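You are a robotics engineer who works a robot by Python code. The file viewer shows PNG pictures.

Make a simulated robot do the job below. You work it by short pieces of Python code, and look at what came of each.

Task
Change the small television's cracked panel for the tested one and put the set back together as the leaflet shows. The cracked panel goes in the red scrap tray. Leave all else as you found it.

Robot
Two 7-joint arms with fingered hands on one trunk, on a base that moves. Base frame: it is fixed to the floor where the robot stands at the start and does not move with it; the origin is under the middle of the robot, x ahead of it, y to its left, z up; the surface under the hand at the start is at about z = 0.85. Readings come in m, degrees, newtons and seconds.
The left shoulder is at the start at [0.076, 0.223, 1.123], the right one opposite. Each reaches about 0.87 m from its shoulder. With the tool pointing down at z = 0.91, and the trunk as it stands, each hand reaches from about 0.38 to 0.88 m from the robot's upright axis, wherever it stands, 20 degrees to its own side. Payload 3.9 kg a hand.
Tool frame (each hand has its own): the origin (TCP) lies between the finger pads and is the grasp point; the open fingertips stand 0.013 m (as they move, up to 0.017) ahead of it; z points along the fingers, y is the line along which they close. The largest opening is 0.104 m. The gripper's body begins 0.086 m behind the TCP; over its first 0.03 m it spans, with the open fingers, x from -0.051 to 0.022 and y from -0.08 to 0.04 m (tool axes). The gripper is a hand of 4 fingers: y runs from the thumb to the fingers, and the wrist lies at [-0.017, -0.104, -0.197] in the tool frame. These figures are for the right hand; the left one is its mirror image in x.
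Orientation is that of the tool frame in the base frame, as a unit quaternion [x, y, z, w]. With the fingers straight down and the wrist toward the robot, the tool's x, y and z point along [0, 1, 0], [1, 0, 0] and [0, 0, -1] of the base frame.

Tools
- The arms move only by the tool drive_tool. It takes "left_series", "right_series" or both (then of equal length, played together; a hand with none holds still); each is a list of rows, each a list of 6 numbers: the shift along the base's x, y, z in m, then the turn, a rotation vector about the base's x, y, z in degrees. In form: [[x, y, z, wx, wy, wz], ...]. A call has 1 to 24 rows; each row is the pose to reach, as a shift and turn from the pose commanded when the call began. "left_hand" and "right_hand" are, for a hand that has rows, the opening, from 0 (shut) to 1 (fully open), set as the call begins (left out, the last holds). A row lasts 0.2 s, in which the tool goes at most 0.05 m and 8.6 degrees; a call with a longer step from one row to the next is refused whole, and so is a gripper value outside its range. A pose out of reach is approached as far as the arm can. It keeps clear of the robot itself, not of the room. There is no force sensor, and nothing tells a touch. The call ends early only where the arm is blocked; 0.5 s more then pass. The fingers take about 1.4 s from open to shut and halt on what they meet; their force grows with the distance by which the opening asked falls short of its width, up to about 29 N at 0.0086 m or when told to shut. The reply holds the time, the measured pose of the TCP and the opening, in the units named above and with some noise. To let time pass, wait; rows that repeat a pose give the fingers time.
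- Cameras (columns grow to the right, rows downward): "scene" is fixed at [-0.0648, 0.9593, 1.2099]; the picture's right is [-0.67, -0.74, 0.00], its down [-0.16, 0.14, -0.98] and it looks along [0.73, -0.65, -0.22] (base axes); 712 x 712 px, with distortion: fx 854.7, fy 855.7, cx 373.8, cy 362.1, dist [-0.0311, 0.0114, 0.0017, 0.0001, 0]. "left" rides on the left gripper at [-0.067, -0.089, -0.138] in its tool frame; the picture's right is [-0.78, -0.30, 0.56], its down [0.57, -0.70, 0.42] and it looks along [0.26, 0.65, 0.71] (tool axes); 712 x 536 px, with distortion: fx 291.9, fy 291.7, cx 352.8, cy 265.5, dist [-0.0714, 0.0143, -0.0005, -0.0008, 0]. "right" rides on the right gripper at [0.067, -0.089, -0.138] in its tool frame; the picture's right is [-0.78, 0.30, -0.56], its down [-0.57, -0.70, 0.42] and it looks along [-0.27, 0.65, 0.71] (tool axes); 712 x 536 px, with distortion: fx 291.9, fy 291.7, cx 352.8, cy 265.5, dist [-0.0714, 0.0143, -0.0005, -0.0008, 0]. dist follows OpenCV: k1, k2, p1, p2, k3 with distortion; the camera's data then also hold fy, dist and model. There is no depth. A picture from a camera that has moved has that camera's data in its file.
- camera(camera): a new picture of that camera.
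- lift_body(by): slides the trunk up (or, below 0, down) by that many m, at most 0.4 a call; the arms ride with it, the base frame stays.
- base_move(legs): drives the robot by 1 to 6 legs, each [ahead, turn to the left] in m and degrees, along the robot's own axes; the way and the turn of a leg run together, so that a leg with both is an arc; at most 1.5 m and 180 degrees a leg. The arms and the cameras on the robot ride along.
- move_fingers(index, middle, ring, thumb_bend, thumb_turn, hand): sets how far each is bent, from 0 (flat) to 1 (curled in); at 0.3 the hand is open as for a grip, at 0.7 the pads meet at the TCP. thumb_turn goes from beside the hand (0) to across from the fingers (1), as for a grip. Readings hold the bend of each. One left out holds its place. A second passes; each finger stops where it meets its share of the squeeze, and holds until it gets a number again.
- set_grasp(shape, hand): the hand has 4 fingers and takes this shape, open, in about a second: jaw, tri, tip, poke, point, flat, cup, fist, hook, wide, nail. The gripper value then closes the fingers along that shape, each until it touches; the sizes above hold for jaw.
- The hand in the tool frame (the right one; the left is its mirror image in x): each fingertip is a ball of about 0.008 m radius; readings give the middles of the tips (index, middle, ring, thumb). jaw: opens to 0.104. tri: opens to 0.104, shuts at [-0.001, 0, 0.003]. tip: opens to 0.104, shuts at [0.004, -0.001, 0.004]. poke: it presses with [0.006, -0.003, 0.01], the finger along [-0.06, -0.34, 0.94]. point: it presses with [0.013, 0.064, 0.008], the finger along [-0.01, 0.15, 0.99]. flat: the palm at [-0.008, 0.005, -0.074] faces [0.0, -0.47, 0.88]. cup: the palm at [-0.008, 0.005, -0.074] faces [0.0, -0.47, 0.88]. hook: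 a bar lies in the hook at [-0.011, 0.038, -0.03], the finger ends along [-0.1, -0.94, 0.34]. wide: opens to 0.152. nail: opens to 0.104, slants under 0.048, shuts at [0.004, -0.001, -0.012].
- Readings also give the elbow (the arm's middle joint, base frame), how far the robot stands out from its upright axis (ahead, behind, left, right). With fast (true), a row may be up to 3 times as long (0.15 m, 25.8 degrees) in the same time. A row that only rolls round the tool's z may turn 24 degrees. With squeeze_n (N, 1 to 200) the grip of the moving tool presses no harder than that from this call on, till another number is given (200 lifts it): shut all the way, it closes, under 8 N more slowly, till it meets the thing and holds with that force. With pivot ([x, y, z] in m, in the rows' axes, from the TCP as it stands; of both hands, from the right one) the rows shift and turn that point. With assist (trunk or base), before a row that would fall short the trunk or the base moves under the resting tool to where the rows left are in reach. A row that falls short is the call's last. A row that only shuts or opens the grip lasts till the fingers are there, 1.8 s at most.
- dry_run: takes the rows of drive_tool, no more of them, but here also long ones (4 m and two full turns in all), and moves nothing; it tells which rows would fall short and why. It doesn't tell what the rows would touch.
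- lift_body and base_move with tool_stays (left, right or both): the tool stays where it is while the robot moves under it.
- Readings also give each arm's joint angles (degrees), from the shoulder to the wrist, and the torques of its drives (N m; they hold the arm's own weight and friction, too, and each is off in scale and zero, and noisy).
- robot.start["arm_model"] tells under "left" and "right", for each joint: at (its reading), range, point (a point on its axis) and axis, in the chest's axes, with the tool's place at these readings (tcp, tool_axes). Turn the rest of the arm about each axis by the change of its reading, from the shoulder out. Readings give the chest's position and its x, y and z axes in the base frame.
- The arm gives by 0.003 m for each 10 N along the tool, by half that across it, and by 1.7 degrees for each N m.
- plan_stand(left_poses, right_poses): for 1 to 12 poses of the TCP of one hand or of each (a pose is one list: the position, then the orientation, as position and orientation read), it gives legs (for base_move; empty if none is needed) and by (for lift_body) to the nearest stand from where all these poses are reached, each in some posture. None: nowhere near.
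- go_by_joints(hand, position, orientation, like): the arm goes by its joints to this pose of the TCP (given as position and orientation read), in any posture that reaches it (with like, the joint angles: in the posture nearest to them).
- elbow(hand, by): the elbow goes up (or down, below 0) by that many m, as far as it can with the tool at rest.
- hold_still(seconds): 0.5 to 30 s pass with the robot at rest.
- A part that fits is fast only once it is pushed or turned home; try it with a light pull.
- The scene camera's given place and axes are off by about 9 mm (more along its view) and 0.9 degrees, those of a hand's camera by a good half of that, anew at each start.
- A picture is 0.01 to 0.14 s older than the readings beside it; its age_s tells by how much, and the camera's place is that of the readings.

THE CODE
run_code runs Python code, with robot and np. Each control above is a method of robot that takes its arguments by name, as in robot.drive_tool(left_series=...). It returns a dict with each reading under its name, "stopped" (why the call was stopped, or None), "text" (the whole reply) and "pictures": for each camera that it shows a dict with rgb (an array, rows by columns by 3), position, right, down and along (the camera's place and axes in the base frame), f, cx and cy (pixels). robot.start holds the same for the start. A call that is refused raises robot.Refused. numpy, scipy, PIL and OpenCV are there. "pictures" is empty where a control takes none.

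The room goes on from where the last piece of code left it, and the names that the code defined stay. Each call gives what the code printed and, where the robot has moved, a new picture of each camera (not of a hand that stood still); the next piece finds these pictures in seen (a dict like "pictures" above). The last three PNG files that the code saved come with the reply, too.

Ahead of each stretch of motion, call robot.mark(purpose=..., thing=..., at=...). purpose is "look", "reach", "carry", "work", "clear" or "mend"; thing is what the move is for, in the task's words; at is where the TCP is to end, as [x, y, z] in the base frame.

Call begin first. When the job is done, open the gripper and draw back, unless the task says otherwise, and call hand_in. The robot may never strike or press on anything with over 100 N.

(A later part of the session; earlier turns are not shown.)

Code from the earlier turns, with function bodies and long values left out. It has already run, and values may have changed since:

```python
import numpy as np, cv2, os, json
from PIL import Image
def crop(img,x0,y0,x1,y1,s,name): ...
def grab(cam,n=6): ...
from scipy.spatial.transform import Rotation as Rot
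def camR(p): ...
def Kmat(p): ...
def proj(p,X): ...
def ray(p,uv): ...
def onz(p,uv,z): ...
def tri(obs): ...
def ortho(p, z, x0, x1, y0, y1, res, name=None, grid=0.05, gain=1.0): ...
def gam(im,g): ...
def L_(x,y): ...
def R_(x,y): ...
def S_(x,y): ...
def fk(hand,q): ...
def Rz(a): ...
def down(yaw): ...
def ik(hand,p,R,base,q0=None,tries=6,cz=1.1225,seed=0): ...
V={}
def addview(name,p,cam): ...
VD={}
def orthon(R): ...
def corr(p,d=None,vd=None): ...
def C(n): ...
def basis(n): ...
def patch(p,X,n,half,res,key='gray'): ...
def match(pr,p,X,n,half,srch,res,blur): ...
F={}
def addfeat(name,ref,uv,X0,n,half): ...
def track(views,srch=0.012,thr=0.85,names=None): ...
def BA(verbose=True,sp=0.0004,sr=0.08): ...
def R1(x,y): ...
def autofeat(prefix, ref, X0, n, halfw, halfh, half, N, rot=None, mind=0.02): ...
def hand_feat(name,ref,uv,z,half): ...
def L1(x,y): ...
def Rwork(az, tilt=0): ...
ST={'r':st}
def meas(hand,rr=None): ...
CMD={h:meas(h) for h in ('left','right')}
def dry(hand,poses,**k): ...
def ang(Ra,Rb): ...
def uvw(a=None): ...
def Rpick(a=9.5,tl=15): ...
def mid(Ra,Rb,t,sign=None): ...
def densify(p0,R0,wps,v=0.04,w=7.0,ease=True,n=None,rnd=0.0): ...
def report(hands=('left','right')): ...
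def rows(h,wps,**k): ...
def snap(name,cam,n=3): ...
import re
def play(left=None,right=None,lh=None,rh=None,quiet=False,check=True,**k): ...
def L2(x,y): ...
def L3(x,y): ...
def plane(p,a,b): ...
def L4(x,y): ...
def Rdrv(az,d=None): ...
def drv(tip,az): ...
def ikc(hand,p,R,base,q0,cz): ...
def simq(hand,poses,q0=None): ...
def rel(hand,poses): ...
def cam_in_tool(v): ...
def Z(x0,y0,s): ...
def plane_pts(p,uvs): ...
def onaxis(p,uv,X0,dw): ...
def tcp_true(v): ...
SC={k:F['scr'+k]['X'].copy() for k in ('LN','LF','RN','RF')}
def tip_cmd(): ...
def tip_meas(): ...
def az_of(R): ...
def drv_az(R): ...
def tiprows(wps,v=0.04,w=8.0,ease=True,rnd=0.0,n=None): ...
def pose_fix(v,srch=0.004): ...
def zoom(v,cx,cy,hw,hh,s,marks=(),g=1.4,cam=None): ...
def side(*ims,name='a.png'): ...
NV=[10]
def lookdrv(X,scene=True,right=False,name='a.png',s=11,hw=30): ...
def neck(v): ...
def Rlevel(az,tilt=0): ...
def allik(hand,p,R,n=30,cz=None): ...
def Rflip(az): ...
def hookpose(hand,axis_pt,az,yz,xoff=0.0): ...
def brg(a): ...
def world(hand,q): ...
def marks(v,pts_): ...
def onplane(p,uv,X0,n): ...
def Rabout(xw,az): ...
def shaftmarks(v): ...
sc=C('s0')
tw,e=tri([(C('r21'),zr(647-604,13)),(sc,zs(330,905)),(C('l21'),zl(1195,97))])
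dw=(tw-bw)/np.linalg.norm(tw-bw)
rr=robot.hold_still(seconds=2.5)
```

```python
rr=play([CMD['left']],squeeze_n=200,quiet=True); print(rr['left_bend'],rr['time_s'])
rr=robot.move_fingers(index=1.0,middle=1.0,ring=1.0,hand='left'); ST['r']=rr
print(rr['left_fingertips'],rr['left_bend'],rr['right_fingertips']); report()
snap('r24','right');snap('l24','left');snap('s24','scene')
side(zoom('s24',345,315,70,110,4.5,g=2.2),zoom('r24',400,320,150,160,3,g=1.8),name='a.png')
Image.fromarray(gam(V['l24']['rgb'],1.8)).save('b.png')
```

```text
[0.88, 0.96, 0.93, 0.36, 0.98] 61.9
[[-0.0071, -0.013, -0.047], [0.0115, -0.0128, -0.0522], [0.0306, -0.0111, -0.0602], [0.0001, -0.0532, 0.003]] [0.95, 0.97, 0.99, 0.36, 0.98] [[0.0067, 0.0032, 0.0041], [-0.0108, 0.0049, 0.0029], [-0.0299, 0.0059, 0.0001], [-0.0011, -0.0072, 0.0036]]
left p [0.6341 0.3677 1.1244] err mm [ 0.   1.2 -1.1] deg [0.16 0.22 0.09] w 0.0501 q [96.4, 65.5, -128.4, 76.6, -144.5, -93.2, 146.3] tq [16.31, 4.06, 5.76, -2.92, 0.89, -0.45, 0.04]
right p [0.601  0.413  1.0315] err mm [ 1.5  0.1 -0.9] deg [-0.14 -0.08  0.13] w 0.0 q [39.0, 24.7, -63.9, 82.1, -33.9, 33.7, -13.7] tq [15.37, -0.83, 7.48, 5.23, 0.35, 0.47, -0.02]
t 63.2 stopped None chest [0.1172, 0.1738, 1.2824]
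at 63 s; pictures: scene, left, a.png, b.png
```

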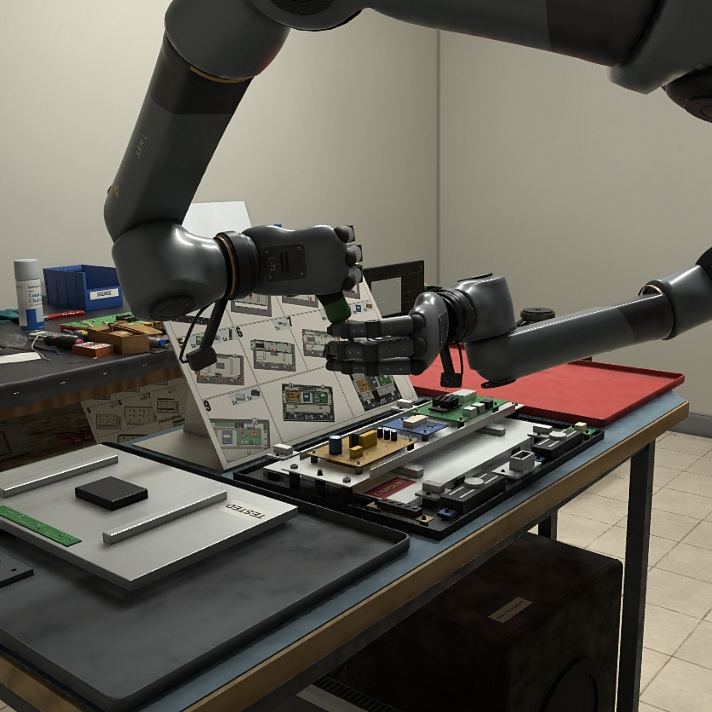

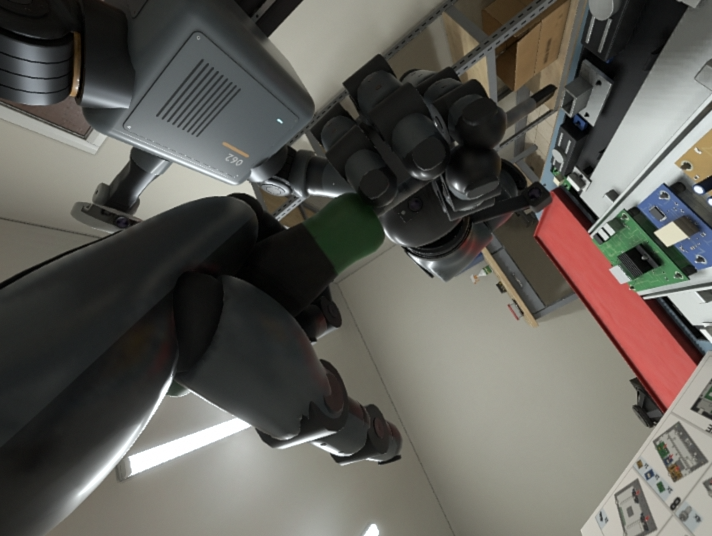

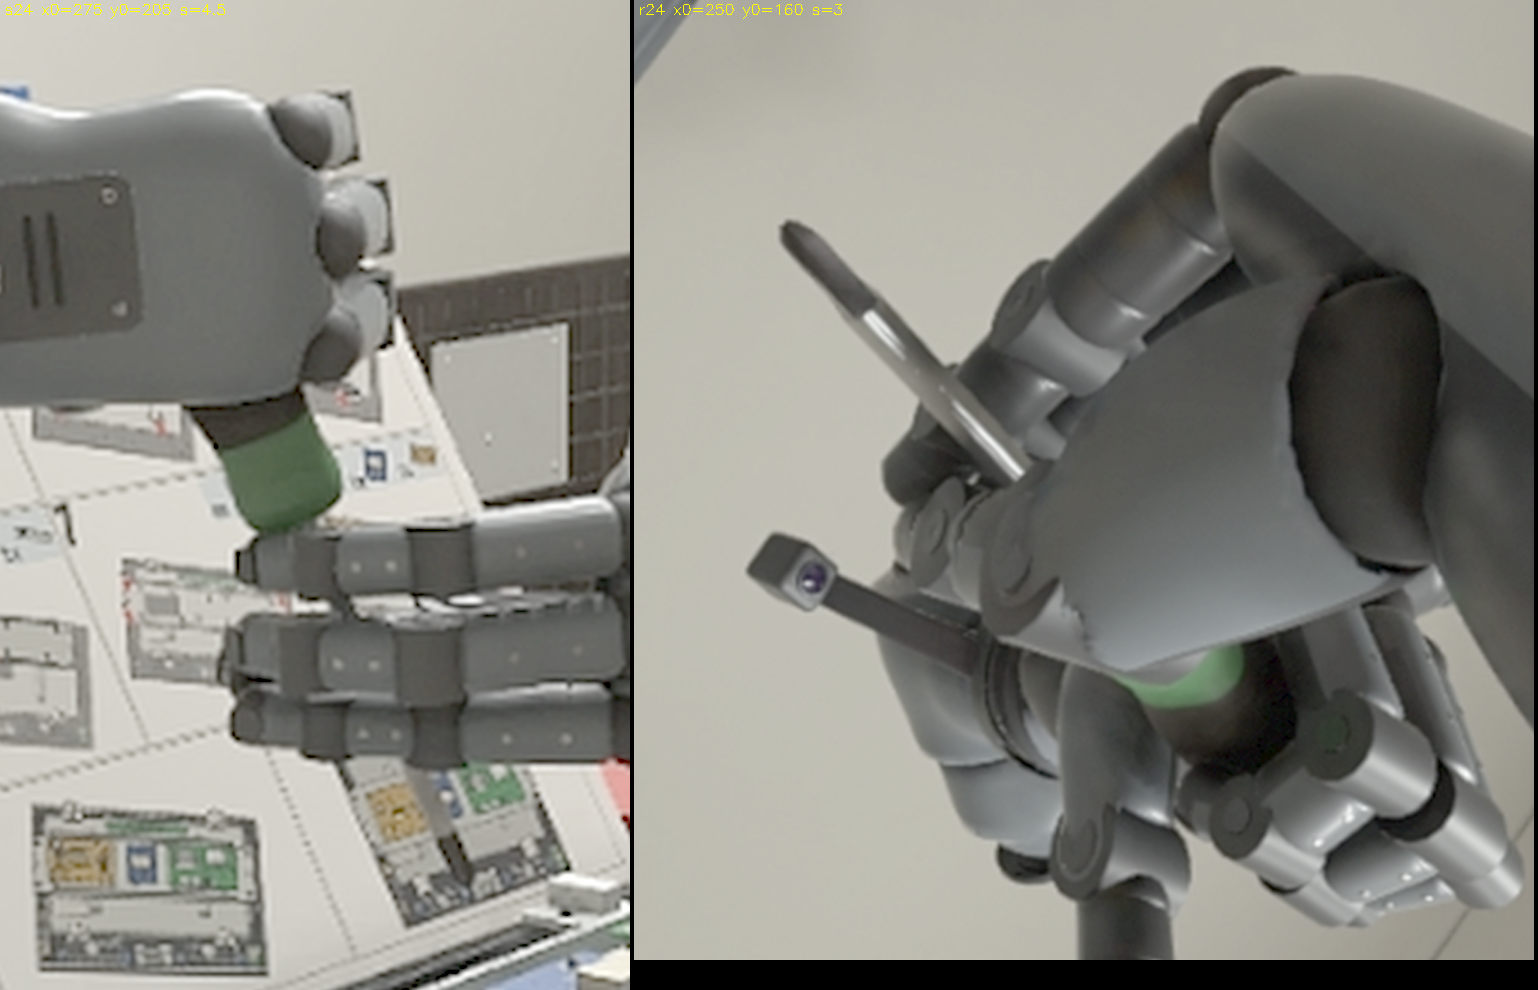

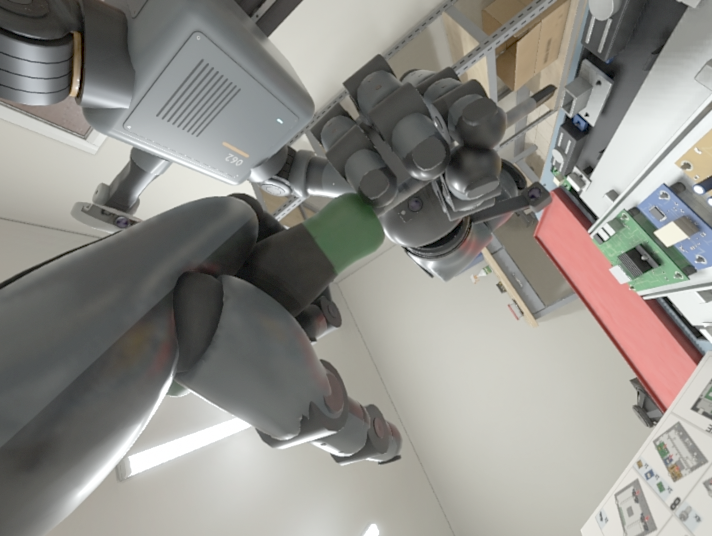

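```python
print(pose_fix('l24'))
side(zoom('l24',420,200,150,130,4,g=2.0),name='a.png')
zs=Z(275,205,4.5); zr=Z(250,160,3)
tw,e=tri([(C('r24'),zr(786-634,226)),(sc,zs(468,880)),(C('l24'),(554,88.5))]); print(tw,e)
bw,e=tri([(sc,zs(264,432)),(C('l24'),(320,249))]); print(bw,e,np.linalg.norm(bw-tw))
dw=(tw-bw)/np.linalg.norm(tw-bw); pt,Rt=tcp_true('l24'); pr_,Rr__=meas('right')
for s_ in (0,0.05,0.08,0.10,0.125,0.15,0.17,0.19,0.2): print(s_,np.round(Rt.T@(tw-dw*s_-pt),4),np.round(Rr__.T@(tw-dw*s_-pr_),4))
```

```text
(14, np.float64(0.11578462858264515))
[0.58741905 0.36656432 0.97640263] [array([-0. ,  1.9]), array([0.2, 0.7]), array([-1. ,  0.1])]
[0.60209059 0.41548993 1.09025946] [array([-0.3, -0.5]), array([ 1. , -1.2])] 0.12478921284029056
0 [-0.1503  0.0303 -0.0239] [ 0.0576 -0.0096 -0.0443]
0.05 [-0.1034  0.0193 -0.0373] [ 0.011  -0.0064 -0.0266]
0.08 [-0.0752  0.0127 -0.0453] [-0.017  -0.0044 -0.016 ]
0.1 [-0.0565  0.0083 -0.0507] [-0.0357 -0.0031 -0.0089]
0.125 [-0.033   0.0027 -0.0574] [-0.059  -0.0015 -0.    ]
0.15 [-0.0096 -0.0028 -0.0641] [-0.0823  0.0001  0.0088]
0.17 [ 0.0092 -0.0072 -0.0694] [-0.101   0.0014  0.0159]
0.19 [ 0.0279 -0.0116 -0.0748] [-0.1196  0.0027  0.023 ]
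0.2 [ 0.0373 -0.0138 -0.0774] [-0.129   0.0033  0.0266]
at 63 s; pictures: a.png
```

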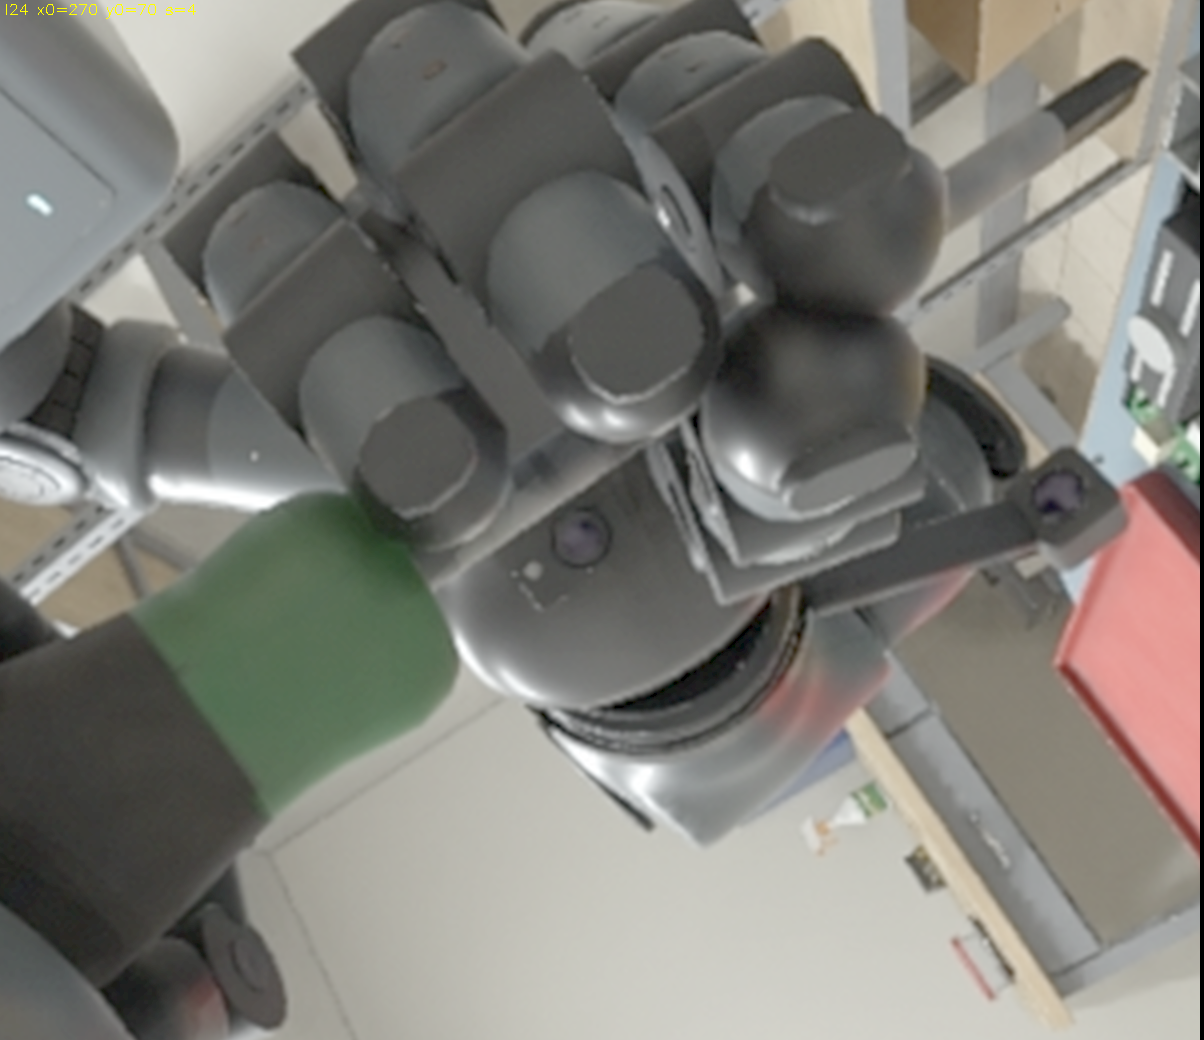

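```python
rr=play(right=[CMD['right']],rh=0.6,squeeze_n=200); print(rr['left_fingertips'],rr['left_bend'])
snap('r25','right');snap('l25','left');snap('s25','scene')
side(zoom('l24',440,190,150,130,2.5,g=2.0),zoom('l25',440,190,150,130,2.5,g=2.0),name='a.png')
```

```text
right p [0.6007 0.4131 1.0317] err mm [ 1.2  0.2 -0.7] deg [-0.14 -0.08  0.13] w 0.0616 q [39.0, 24.7, -63.9, 82.2, -33.9, 33.6, -13.7] tq [14.53, -0.1, 7.38, 4.99, 0.21, 0.24, 0.02]
t 64.4 stopped None chest [0.1172, 0.1738, 1.2824]
[[-0.007, -0.0112, -0.0489], [0.0109, -0.0112, -0.0529], [0.0293, -0.0098, -0.0606], [0.0001, -0.0532, 0.003]] [0.96, 0.97, 1.0, 0.36, 0.98]
at 64 s; pictures: scene, right, a.png
```

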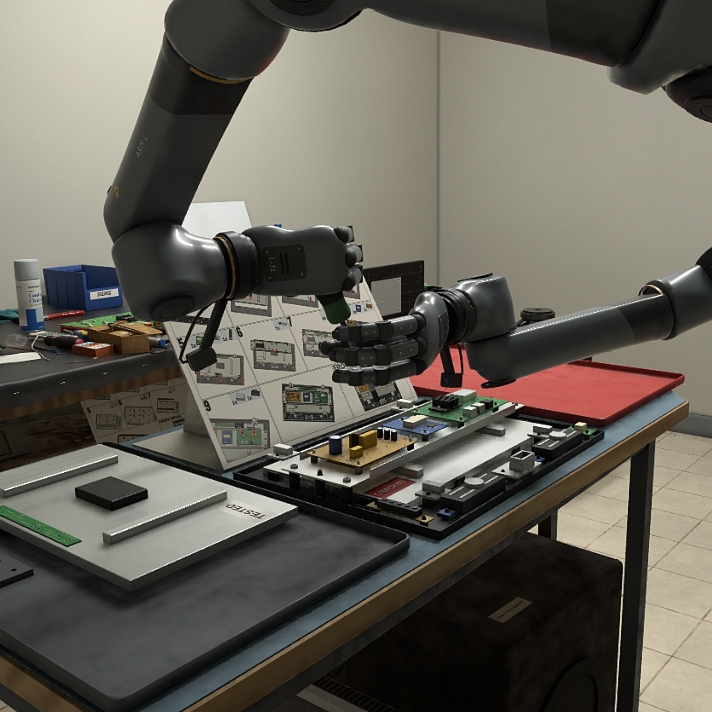

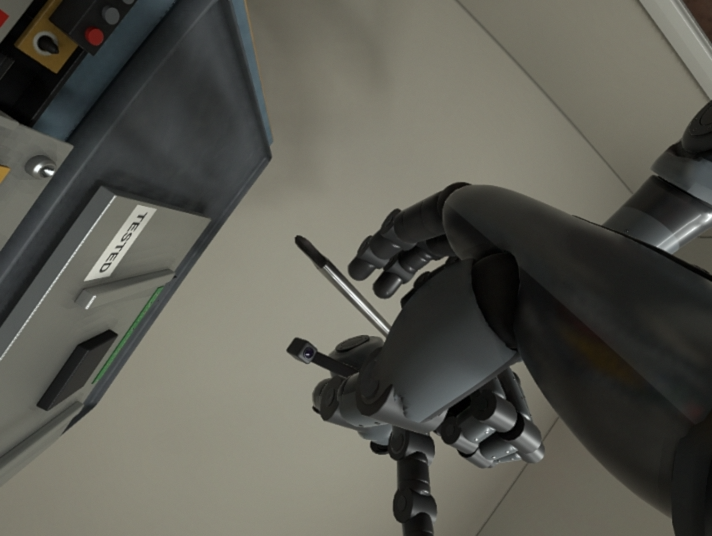

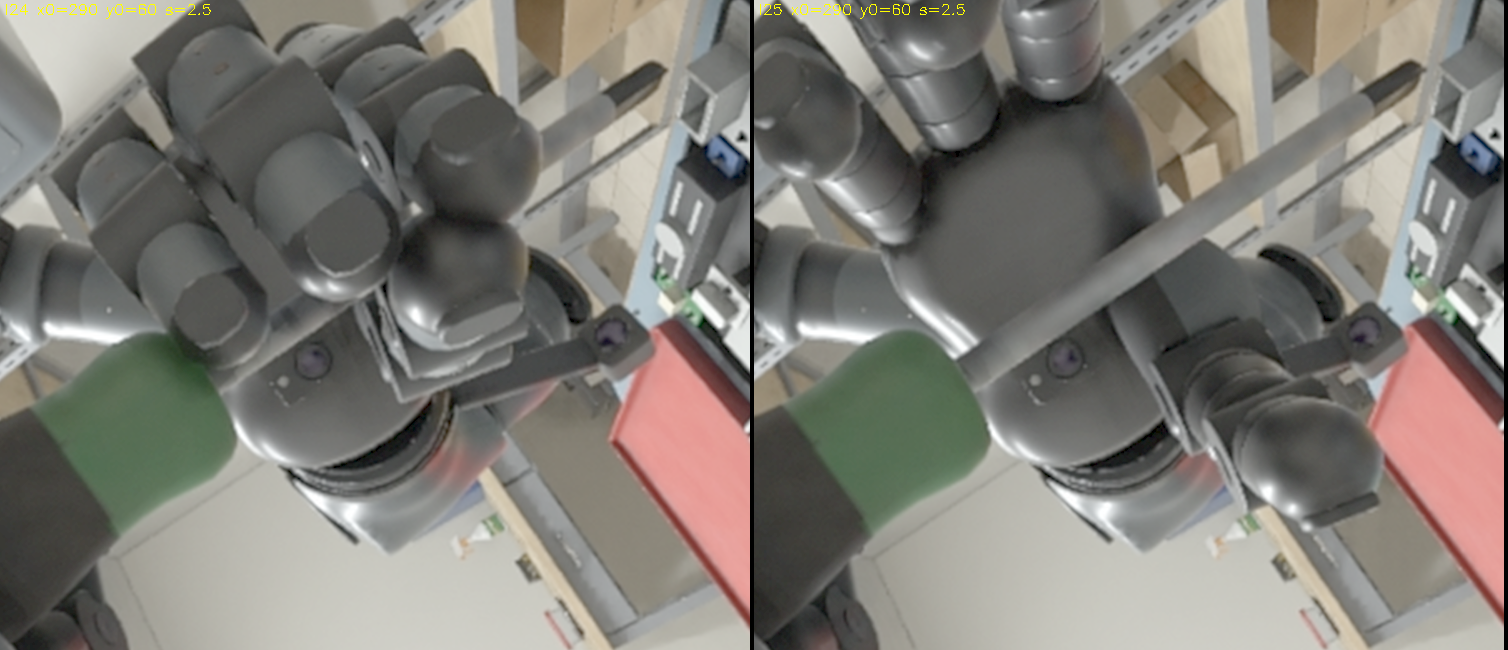

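```python
pc,Rc=CMD['right']; park=np.array([0.60,-0.33,1.03])
wps=[(pc-0.085*Rc[:,2],Rc,0.03),(np.array([0.55,0.10,1.09]),mid(Rc,down(35),0.45)),(park,down(35))]
Rr=rows('right',wps,v=0.045,w=8,rnd=1.5)
print(len(Rr),simq('right',Rr)[-1])
for p,R in Rr[::2]: print(np.round(p,3),np.round(p+R@[0.067,-0.089,-0.138],3))
robot.mark(purpose="clear",thing="screwdriver",at=list(park))
rr=play(right=Rr); print(rr['left_fingertips'],rr['left_bend'])
snap('r26','right');snap('l26','left');snap('s26','scene'); print(pose_fix('l26'),pose_fix('r26'))
side(zoom('s26',355,345,40,65,7,g=1.8),zoom('l26',430,180,140,110,4,g=1.8),name='a.png')
```

```text
22 (np.float64(0.0), [-35, 92, 14, 81, -46, 52, 112])
[0.592 0.399 1.033] [0.6   0.232 0.975]
[0.566 0.347 1.037] [0.574 0.18  0.979]
[0.556 0.29  1.047] [0.53  0.123 0.992]
[0.554 0.229 1.061] [0.488 0.071 1.016]
[0.552 0.168 1.075] [0.452 0.024 1.047]
[0.552 0.103 1.084] [ 0.425 -0.02   1.08 ]
[0.559 0.024 1.079] [ 0.414 -0.075  1.103]
[ 0.569 -0.062  1.067] [ 0.416 -0.135  1.12 ]
[ 0.579 -0.148  1.055] [ 0.429 -0.194  1.138]
[ 0.589 -0.233  1.043] [ 0.452 -0.255  1.154]
[ 0.598 -0.313  1.032] [ 0.481 -0.313  1.166]
right p [ 0.6021 -0.3271  1.0306] err mm [2.1 2.9 0.6] deg [0.31 0.1  0.08] w 0.0618 q [-42.8, 97.7, 14.7, 82.2, -35.5, 47.8, 106.7] tq [6.28, 10.11, 10.06, -2.12, 0.77, -0.27, 0.04]
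t 69.3 stopped None chest [0.116, 0.1735, 1.2816]
[[-0.007, -0.0112, -0.0489], [0.0109, -0.0112, -0.0529], [0.0293, -0.0098, -0.0606], [0.0001, -0.0532, 0.003]] [0.96, 0.97, 1.0, 0.36, 0.98]
(14, np.float64(0.12693839006419694)) (24, np.float64(0.06519760844292932))
at 69 s; pictures: scene, right, a.png
```

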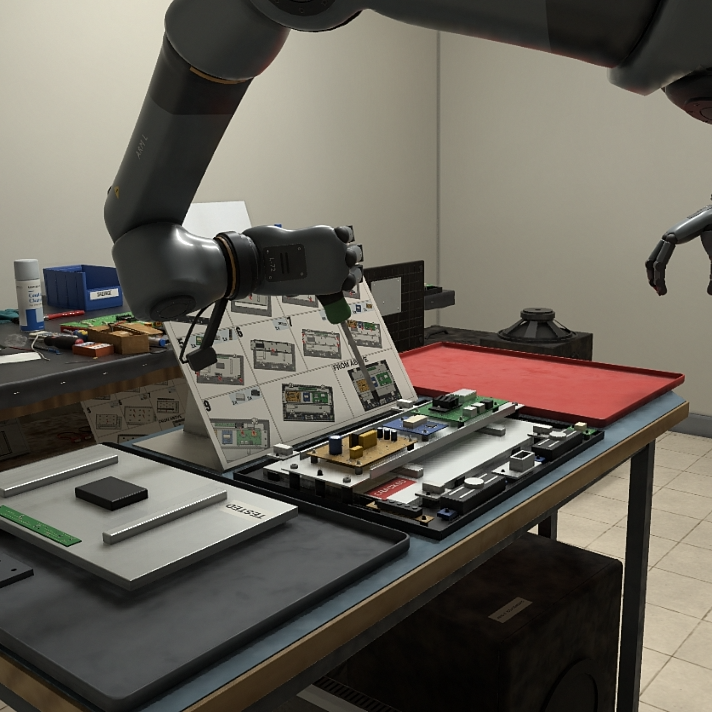

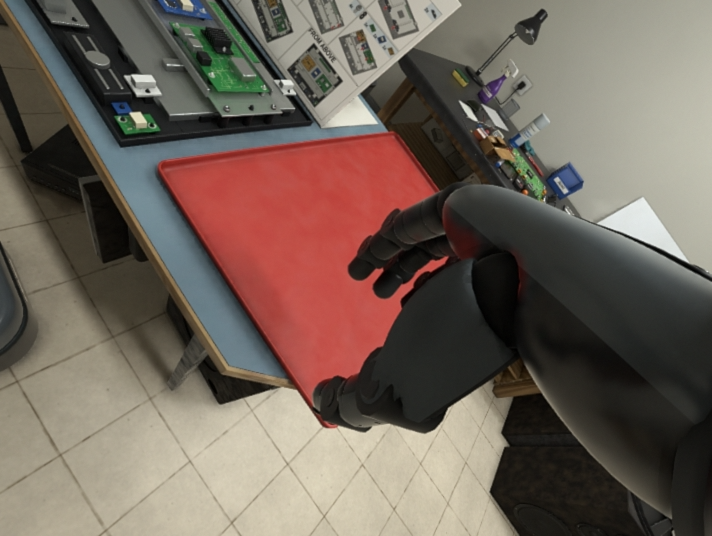

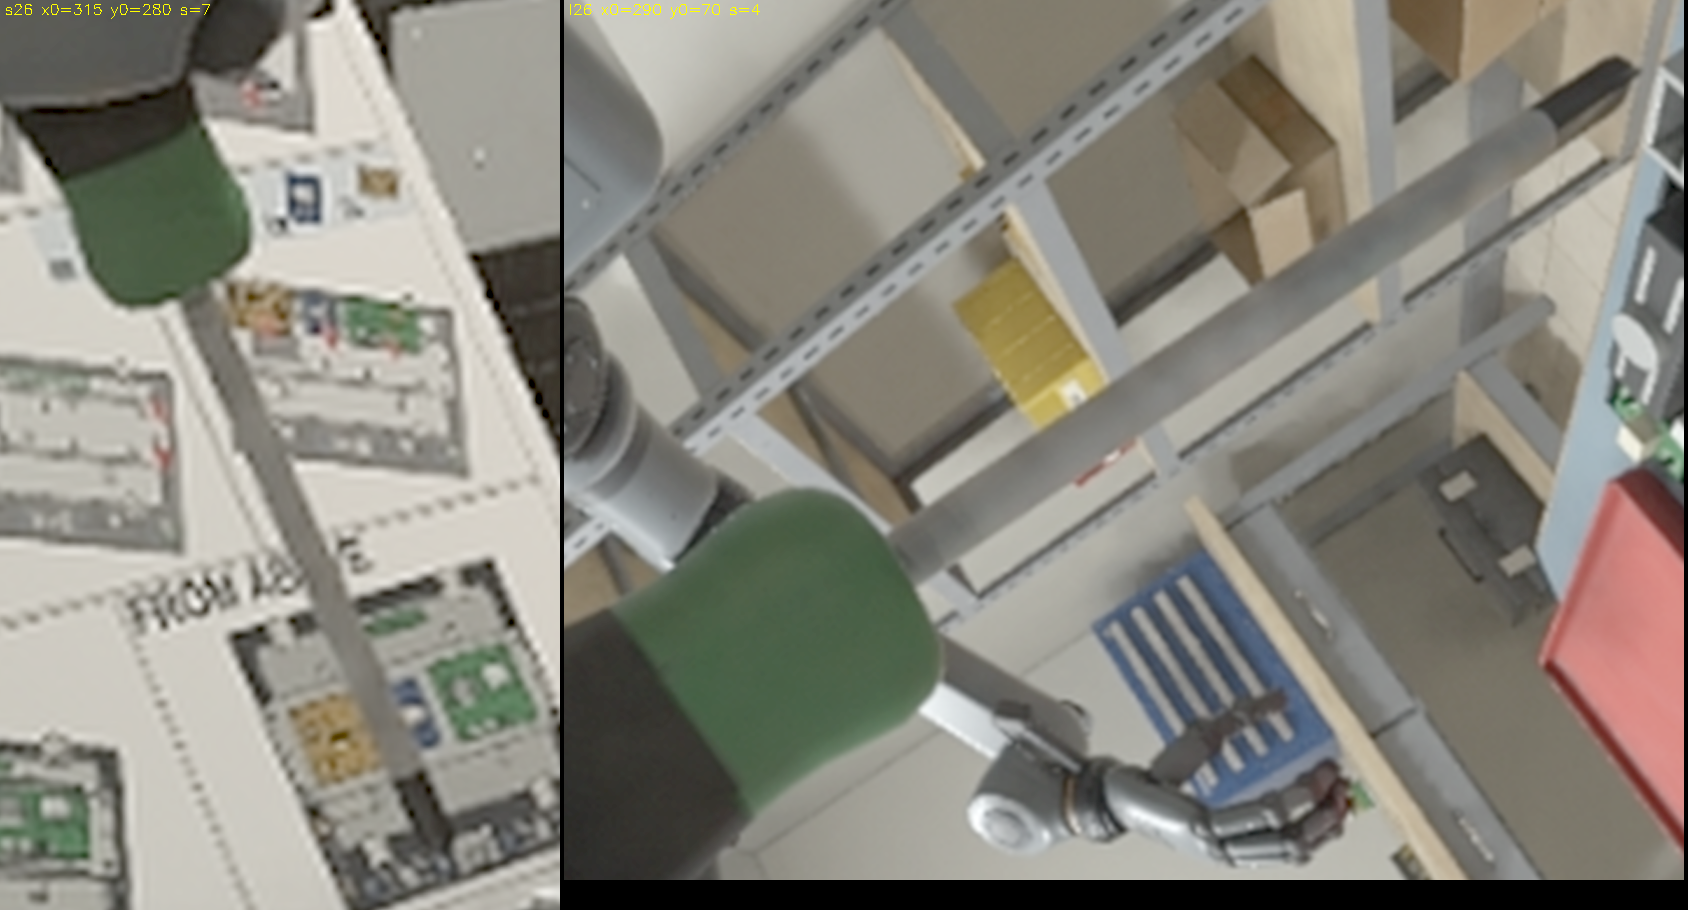

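```python
side(zoom('r25',340,285,60,60,7,g=1.6),zoom('s26',372,388,20,20,18,g=1.6),name='a.png')
```

```text
at 69 s; pictures: a.png
```

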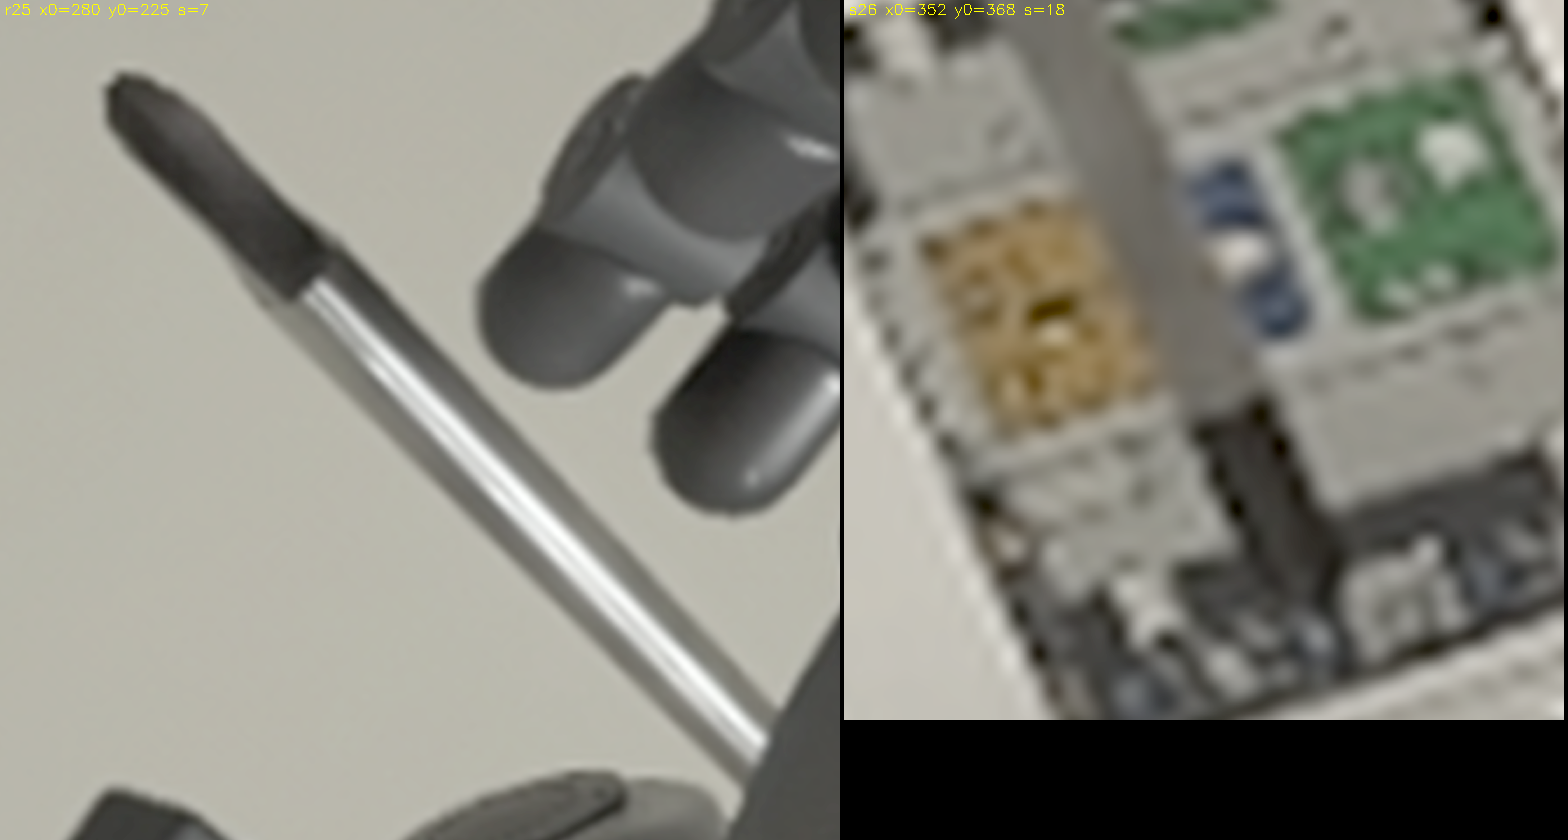

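```python
zr=Z(280,225,7); zs=Z(352,368,18); zs2=Z(315,280,7); zl=Z(290,70,4)
VD['r25']=VD['r21'].copy(); r25,l26=C('r25'),C('l26')
tw,e=tri([(r25,zr(115,85)),(sc,zs(1318-844,610)),(l26,zl(1628-564,66))]); print(tw,e)
sw,e=tri([(r25,zr(303,270)),(sc,zs(1228-844,412)),(l26,zl(1548-564,130))]); print(sw,e,np.linalg.norm(sw-tw))
ns=[plane_pts(r25,[zr(115,85),zr(303,270),zr(760,752)]),plane_pts(sc,[zs(1228-844,412),zs2(198,292),zs2(130,152)]),plane_pts(l26,[zl(1548-564,130),zl(1250-564,330),zl(905-564,560),zl(682-564,712)])]
dw=np.linalg.svd(np.array([n for n,c in ns]))[2][2]; dw*=-np.sign(dw[2]); print(dw,[round(float(n@dw),4) for n,c in ns])
pt,Rt=tcp_true('l26'); DAX=Rt.T@dw; TIP=Rt.T@(sw+dw*np.linalg.norm(sw-tw)-pt); BITL=np.linalg.norm(sw-tw); print(TIP,DAX,Rt.T@(tw-pt))
for k in('LN','LF','RN','RF'): SC[k]=F['scr'+k]['X'].copy()
print(SC,drv_az(CMD['left'][1]))
X=SC['LN']
def chk(seq): 
    t_=dry('left',seq).split('\n')[0]; return t_[:150]
pre=[drv(X+[0,0,0.03],-50)]
print(chk(pre+[drv(X,a) for a in range(-40,141,10)]))
print(chk(pre+[drv(X,a) for a in range(-50,-101,-5)]))
for a in(-50,0,50,100):
    p,R=drv(X,a); print(a,'wrist',np.round(p+R@[0.017,-0.104,-0.197]-X,3),'cam',np.round(p+R@[-0.067,-0.089,-0.138]-X,3))
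```

```text
[0.58794077 0.36738013 0.97544938] [array([1. , 0.3]), array([0. , 0.2]), array([0.6, 0.1])]
[0.58989688 0.3728172  0.98877777] [array([-2.4, -0.6]), array([-0.1, -0.1]), array([-2.3,  0.7])] 0.014527011374386774
[-0.10584179 -0.39088619 -0.91433336] [0.003, -0.0016, -0.0022]
[-0.15113847  0.02933867 -0.02443699] [-0.93976491  0.21129371  0.26869479] [-0.15119101  0.02959019 -0.02484869]
{'LN': array([0.62006525, 0.38677527, 0.88442746]), 'LF': array([0.6986223 , 0.40139871, 0.88389127]), 'RN': array([0.69032508, 0.00268781, 0.88313421]), 'RF': array([0.76796822, 0.01737652, 0.88402425])} -57.219403801676094
every row is in reach
every row is in reach
-50 wrist [-0.002  0.147  0.233] cam [0.023 0.124 0.135]
0 wrist [-0.114  0.093  0.233] cam [-0.08   0.097  0.135]
50 wrist [-0.145 -0.028  0.233] cam [-0.126  0.001  0.135]
100 wrist [-0.072 -0.129  0.233] cam [-0.082 -0.096  0.135]
at 69 s; pictures: scene
```

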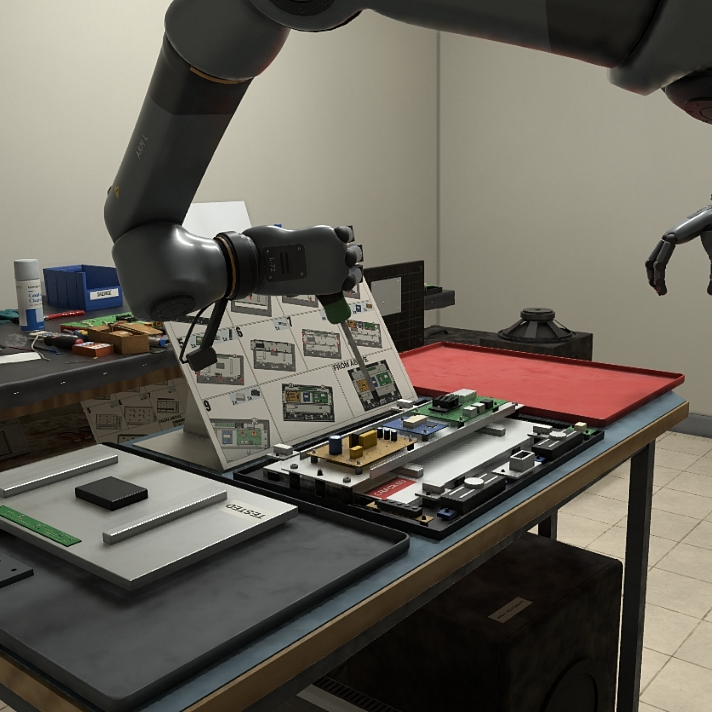

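```python
def rng_at(Xs,a0,pre):
    out=[]
    for sg in(-1,1):
        azs=[a0+sg*10*i for i in range(0,24-len(pre))]
        t_=dry('left',pre+[drv(Xs,a) for a in azs]); m=re.search(r'fall short: row (\d+)',t_)
        if m: i=int(m.group(1))-1-len(pre); out.append((azs[i-1] if i>0 else None,re.search(r'\(row \d+: ([^;(]*)',t_).group(1)))
        else: out.append((azs[-1],'+'))
    return out
HOLE=[F[k]['X'].copy() for k in('h1','h2','h3','h4')]; print(HOLE)
pre=[drv(X+[0,0,0.03],-50),drv(X+[0,0,0.03],10)]
for k,a0 in(('LN',10),('LF',10),('RN',-10),('RF',-10)): print(k,rng_at(SC[k],a0,pre+[drv(SC[k]+[0,0,0.05],a0)]))
for h in HOLE: print('hole',rng_at(h,60,pre+[drv(h+[0,0,0.06],60)]))
```

```text
[array([0.70242792, 0.72906777, 0.85960221]), array([0.69726716, 0.75846918, 0.86020143]), array([0.73177716, 0.73394514, 0.8591412 ]), array([0.72680384, 0.76357095, 0.85972483])]
LN [(-110, 'joint 3, 5, 6 at its end '), (190, 'joint 3, 6 at its end ')]
LF [(-80, 'joint 5, 6 at its end '), (160, 'joint 3, 6 at its end ')]
RN [(-70, 'the arm is stretched'), (60, "the arm would meet the robot's body")]
RF [(-40, 'the arm is stretched'), (50, "the arm would meet the robot's body")]
hole [(-10, 'joint 5 at its end '), (150, 'the arm is stretched')]
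hole [(0, 'joint 4, 5 at its end '), (150, 'the arm is stretched')]
hole [(0, 'joint 5 at its end '), (140, 'the arm is stretched')]
hole [(10, 'joint 7 at its end '), (140, 'the arm is stretched')]
at 69 s; pictures: scene
```

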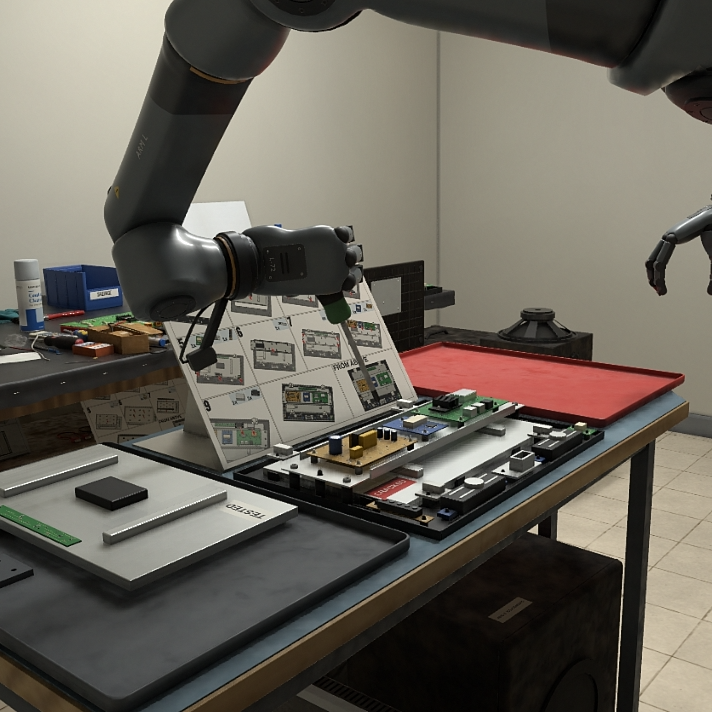

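```python
robot.mark(purpose="reach",thing="near left chassis screw",at=list(np.round(drv(X,-95)[0],3)))
p1,R1_=drv(X+[0,0,0.035],-75)
Lr=rows('left',[(p1,R1_),drv(X+[0,0,0.004],-95)+(0.012,)],v=0.025,w=7,rnd=0.8)
rr=play(Lr); print(rr['left_fingertips'])
def lookdrv(X,scene=True,right=False,name='a.png',s=11,hw=30,n=3):
    NV[0]=max(NV[0],30)+1; v='l%d'%NV[0]; snap(v,'left',n); print(v,'fix',pose_fix(v)); pt,Rt=tcp_true(v); tw=pt+Rt@TIP
    print('tip-target mm',np.round((tw-X)*1e3,1),'by reading',np.round((tip_meas()-X)*1e3,1),'cmd',np.round((tip_cmd()-X)*1e3,1),'lean deg',np.round(np.degrees((Rt@DAX)[:2]),1))
    ims=[]; vs=[v]
    if scene: snap('s%d'%NV[0],'scene',n); vs.append('s%d'%NV[0])
    if right: snap('r%d'%NV[0],'right',n); pose_fix('r%d'%NV[0]); vs.append('r%d'%NV[0])
    for w_ in vs:
        p=C(w_); c=proj(p,X+[0,0,0.006]); k=1 if w_==v else 0.5
        ims.append(zoom(w_,c[0],c[1],hw*k,hw*k,s/k,[(proj(p,tw),(255,0,0)),(proj(p,tw-Rt@DAX*BITL),(255,0,0)),(proj(p,X),(0,255,0))]))
    side(*ims,name=name); return tw
tw=lookdrv(X,hw=36,s=8)
```

```text
left p [0.6107 0.3233 1.0301] err mm [0.8 0.8 0. ] deg [-0.12 -0.22  0.06] w 0.0529 q [98.6, 37.6, -136.3, 59.7, -163.9, -101.1, 132.6] tq [18.84, 5.27, 3.08, -4.17, 0.18, -0.69, 0.03]
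t 71.5 stopped None chest [0.1163, 0.1733, 1.2825]
[[-0.0067, -0.0115, -0.0506], [0.0113, -0.0102, -0.053], [0.0294, -0.0104, -0.0626], [0.0001, -0.0532, 0.003]]
l31 fix (11, np.float64(0.5160431808942008))
tip-target mm [ 1.3 -0.1  4. ] by reading [1.3 0.5 3.9] cmd [-0.  0.  4.] lean deg [0.5 0. ]
at 71 s; pictures: scene, left, a.png
```

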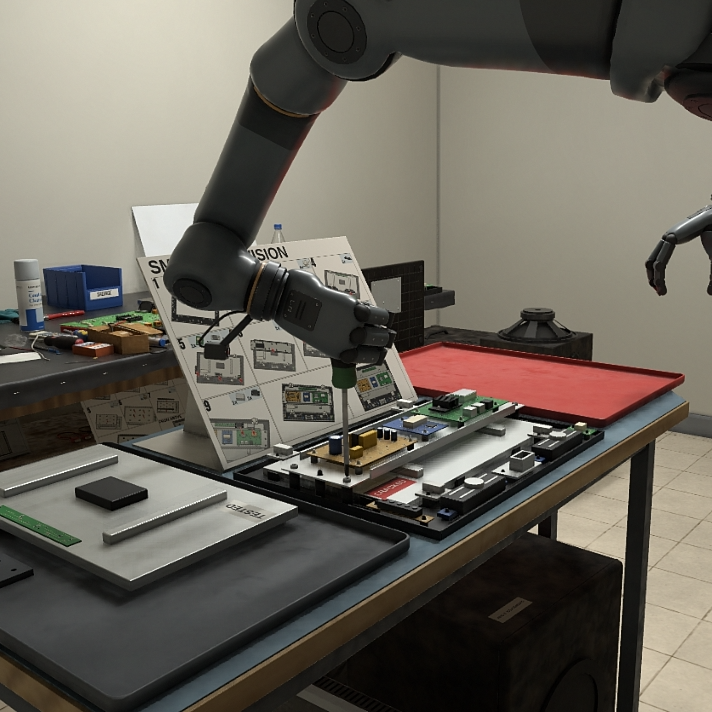

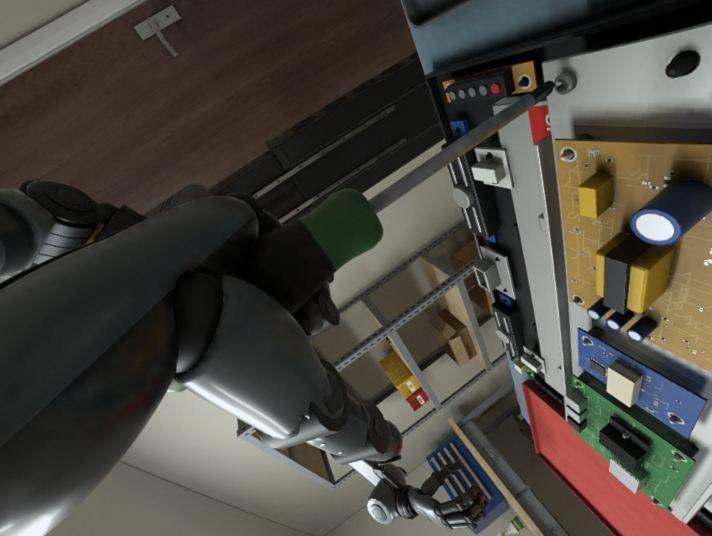

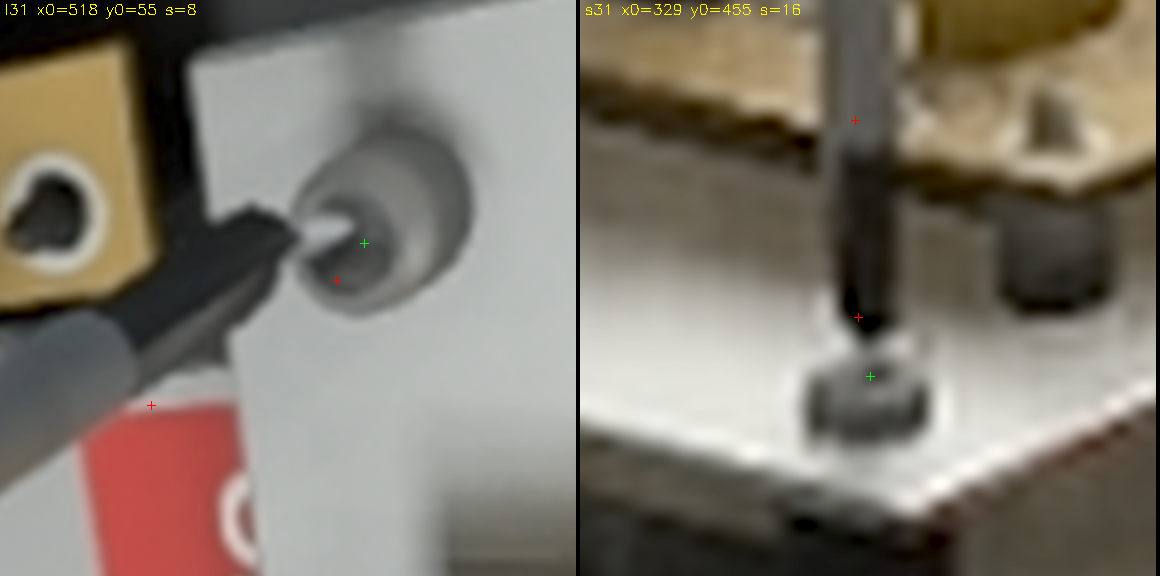

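```python
for cam in('left','right'):
    L=[]
    for v,p in V.items():
        if p['cam']==cam and 'tcp' in p:
            pt,Rt=p['tcp']; a=Rt.T@(p['position']-pt); Rm=orthon(camR(p))@Rt; L.append((v,a,Rm))
    am=np.median([a for v,a,R in L],0); R0=L[0][2]; rm=np.median([Rot.from_matrix(R@R0.T).as_rotvec() for v,a,R in L],0); Rm0=Rot.from_rotvec(rm).as_matrix()@R0
    print(cam,am); 
    for v,a,R in L: print('  ',v,np.round((a-am)*1e3,1),np.round(np.degrees(Rot.from_matrix(R@Rm0.T).as_rotvec()),2))
    if cam=='left': MOUNT={}
    MOUNT[cam]=(am,Rm0)
```

```text
left [-0.0664838  -0.08910395 -0.13744598]
   l2 [-1.9  0.2 -0.7] [-0.03  0.24  0.12]
   l3 [-0.2  1.2 -0.5] [-0.02 -0.06  0.17]
   l4 [ 0.1 -0.   0.8] [ 0.    0.13 -0.16]
   l5 [ 0.  -0.1  0.8] [ 0.    0.14 -0.14]
   l6 [ 1.4 -0.8 -0.8] [-0.08 -0.01 -0.11]
   l7 [ 0.6 -0.  -0.7] [-0.05  0.09 -0.1 ]
   l11 [-0.8  1.  -2.1] [ 0.03 -0.    0.11]
   l12 [-0.3  0.7  0.9] [ 0.08 -0.01 -0.09]
   l13 [-1.5  0.  -0.1] [-0.02  0.19  0.02]
   l14 [0.1 0.6 0.1] [ 0.06  0.18 -0.12]
   l15 [ 1.   0.2 -2.1] [ 0.03 -0.04 -0.05]
   l16 [-0.1  0.1 -1.6] [0.09 0.04 0.03]
   l17 [ 0.1 -1.2  1. ] [ 0.17 -0.14  0.  ]
   l18 [-0.4  1.   0.3] [-0.   -0.1   0.07]
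   l19 [-0.3  1.1  0.3] [-0.   -0.1   0.08]
   l20 [-0.3  1.1  0.3] [ 0.01 -0.11  0.06]
   l21 [-0.5  1.   0.3] [ 0.01 -0.07  0.07]
   l22 [ 0.3 -0.8 -0.2] [ 0.09 -0.15 -0.01]
   l23 [ 0.3 -0.8 -0.2] [ 0.1  -0.14 -0.01]
   l24 [ 0.1 -1.3  0.1] [-0.04  0.03 -0.04]
   l25 [-0.  -0.9  0. ] [ 0.1   0.   -0.01]
   l26 [ 0.1 -1.3  0.1] [-0.05  0.02  0.02]
   l31 [ 0.4 -0.2 -0.9] [-0.12  0.12  0.01]
right [ 0.06678379 -0.08881974 -0.13700642]
   r2 [1.6 0.1 0.5] [-0.07 -0.06  0.09]
   r7 [-0.5 -0.4 -0.8] [-0.06 -0.02 -0.01]
   r11 [-0.5 -0.5 -0.9] [-0.06 -0.03 -0.01]
   r12 [-0.5 -0.5 -0.9] [-0.07 -0.03  0.  ]
   r13 [-0.4  2.7 -1.6] [0.   0.01 0.02]
   r14 [-0.4  2.8 -1.6] [0.01 0.02 0.01]
   r15 [-0.4  2.8 -1.6] [0.02 0.02 0.01]
   r16 [-0.9  2.1 -2. ] [-0.01  0.13 -0.06]
   r18 [ 1.8 -2.   0.1] [-0.03  0.03  0.19]
   r19 [ 0.  -2.9  0.1] [0.02 0.11 0.02]
   r20 [ 0.5 -0.   0.1] [ 0.01 -0.    0.01]
   r21 [0.5 0.  0.1] [ 0.04 -0.01 -0.05]
   r22 [0.5 0.  0.1] [ 0.05 -0.01 -0.04]
   r23 [ 0.4 -0.   0. ] [ 0.02 -0.   -0.04]
   r24 [ 0.4 -0.   0.1] [-0.    0.01 -0.01]
   r25 [0.5 0.  0. ] [ 0.04 -0.01 -0.04]
   r26 [-0.1  1.7 -0.9] [-0.03  0.09  0.04]
at 71 s; pictures: none, as the robot has not moved
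```

```python
MOUNT['left']=(np.array([-0.0665,-0.0890,-0.1374]),MOUNT['left'][1]); MOUNT['right']=(np.array([0.0665,-0.0890,-0.1374]),MOUNT['right'][1])
def tcp_true(v):
    a=corr(V[v],np.zeros(6)); am,Rm=MOUNT[V[v]['cam']]; Rt=camR(a).T@Rm; pt=a['position']-Rt@am
    a=corr(V[v]); b=C(v); dR=camR(b).T@camR(a); return b['position']+dR@(pt-a['position']),dR@Rt
def cam_in_tool(v):
    p=C(v); pt,Rt=tcp_true(v); q=dict(p); q['position']=Rt.T@(p['position']-pt)
    for k in('right','down','along'): q[k]=Rt.T@p[k]
    return q
zl=Z(518,55,8); zs=Z(329,455,16)
t1,e=tri([(C('l31'),zl(279,222)),(sc,zs(868-580,338))]); print(t1,e)
s1,e=tri([(C('l31'),zl(85,352)),(sc,zs(863-580,140))]); print(s1,e,np.linalg.norm(s1-t1))
x1,e=tri([(C('l31'),zl(346,243)),(sc,zs(868-580,372))]); print('screw',x1,e,X)
pt,Rt=tcp_true('l31'); print(Rt.T@(t1-pt),TIP)
p26,R26=tcp_true('l26'); print('l26',R26.T@(np.array([0.58794077,0.36738013,0.97544938])-p26))
def neck(v):
    im=V[v]['f32'][175:285,290:400]; im=cv2.resize(im,None,fx=4,fy=4,interpolation=cv2.INTER_CUBIC)
    g=(im[...,1]-(im[...,0]+im[...,2])/2)/(im.sum(-1)/3+8); thr=np.percentile(g,85)*0.5; m=(g>thr).astype(np.uint8)
    n,lab,stt,cen=cv2.connectedComponentsWithStats(m); i=1+stt[1:,4].argmax(); return np.round((cen[i]+.5)/4-.5+[290,175],2).tolist(),int(stt[i,4]/16)
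for v in('l24','l25','l26','l31'): print(v,neck(v))
```

```text
[0.61756373 0.38927609 0.88841934] [array([-0.5,  0.6]), array([-0.2,  0.2])]
[0.61733115 0.38925718 0.90318319] [array([ 0. , -0.1]), array([ 0., -0.])] 0.014765689969404739
screw [0.61960011 0.38720791 0.88513206] [array([ 0.3, -0.3]), array([ 0.1, -0.1])] [0.62006525 0.38677527 0.88442746]
[-0.15134786  0.03340574 -0.02546935] [-0.15113847  0.02933867 -0.02443699]
l26 [-0.15122471  0.03084968 -0.02479587]
l24 ([346.07, 230.16], 3893)
l25 ([345.55, 229.77], 3894)
l26 ([345.48, 229.84], 3897)
l31 ([343.94, 226.63], 3891)
at 71 s; pictures: none, as the robot has not moved
```

```python
def set_tip(tnew):
    global TIP,DAX
    piv=TIP-DAX*0.17; TIP=np.array(tnew,float); DAX=(TIP-piv)/np.linalg.norm(TIP-piv)
TIP=R26.T@(np.array([0.58794077,0.36738013,0.97544938])-p26); set_tip(Rt.T@(t1-pt)); BITL=0.0146
print(TIP,DAX,'cmd-true',tip_cmd()-t1)
X=SC['LN']=np.array([0.6198,0.3870,0.8848])
robot.mark(purpose="work",thing="near left chassis screw",at=list(np.round(drv(X,175)[0],3)))
a0=drv_az(CMD['left'][1]); print(a0)
off=(tip_cmd()-t1)*[0.6,0.6,0]
rr=play(tiprows([(X+off+[0,0,0.002],-95,0.004),(X+off+[0,0,-0.0035],-95,0.003)],ease=False))
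tw=lookdrv(X,hw=36,s=8); print(neck('l%d'%NV[0]))
```

```text
[-0.15134786  0.03340574 -0.02546935] [-0.93776028  0.22567263  0.263965  ] cmd-true [-0.0012933  -0.0008749  -0.00077061]
-94.77312830610308
left p [0.6105 0.3196 1.0243] err mm [ 0.1 -1.9  0.3] deg [0.26 0.05 0.28] w 0.0528 q [98.0, 37.1, -136.1, 59.1, -164.1, -100.6, 132.2] tq [17.55, 4.12, 2.58, -4.47, -0.07, -0.37, 0.08]
t 72.5 stopped None chest [0.1161, 0.1726, 1.2826]
l32 fix (8, np.float64(0.6361896493234553))
tip-target mm [ 0.1  0.3 -1.4] by reading [-1.1 -1.8 -3. ] cmd [-0.8 -0.5 -3.5] lean deg [0.1 0.4]
([343.43, 226.83], 3921)
at 72 s; pictures: scene, left, a.png
```

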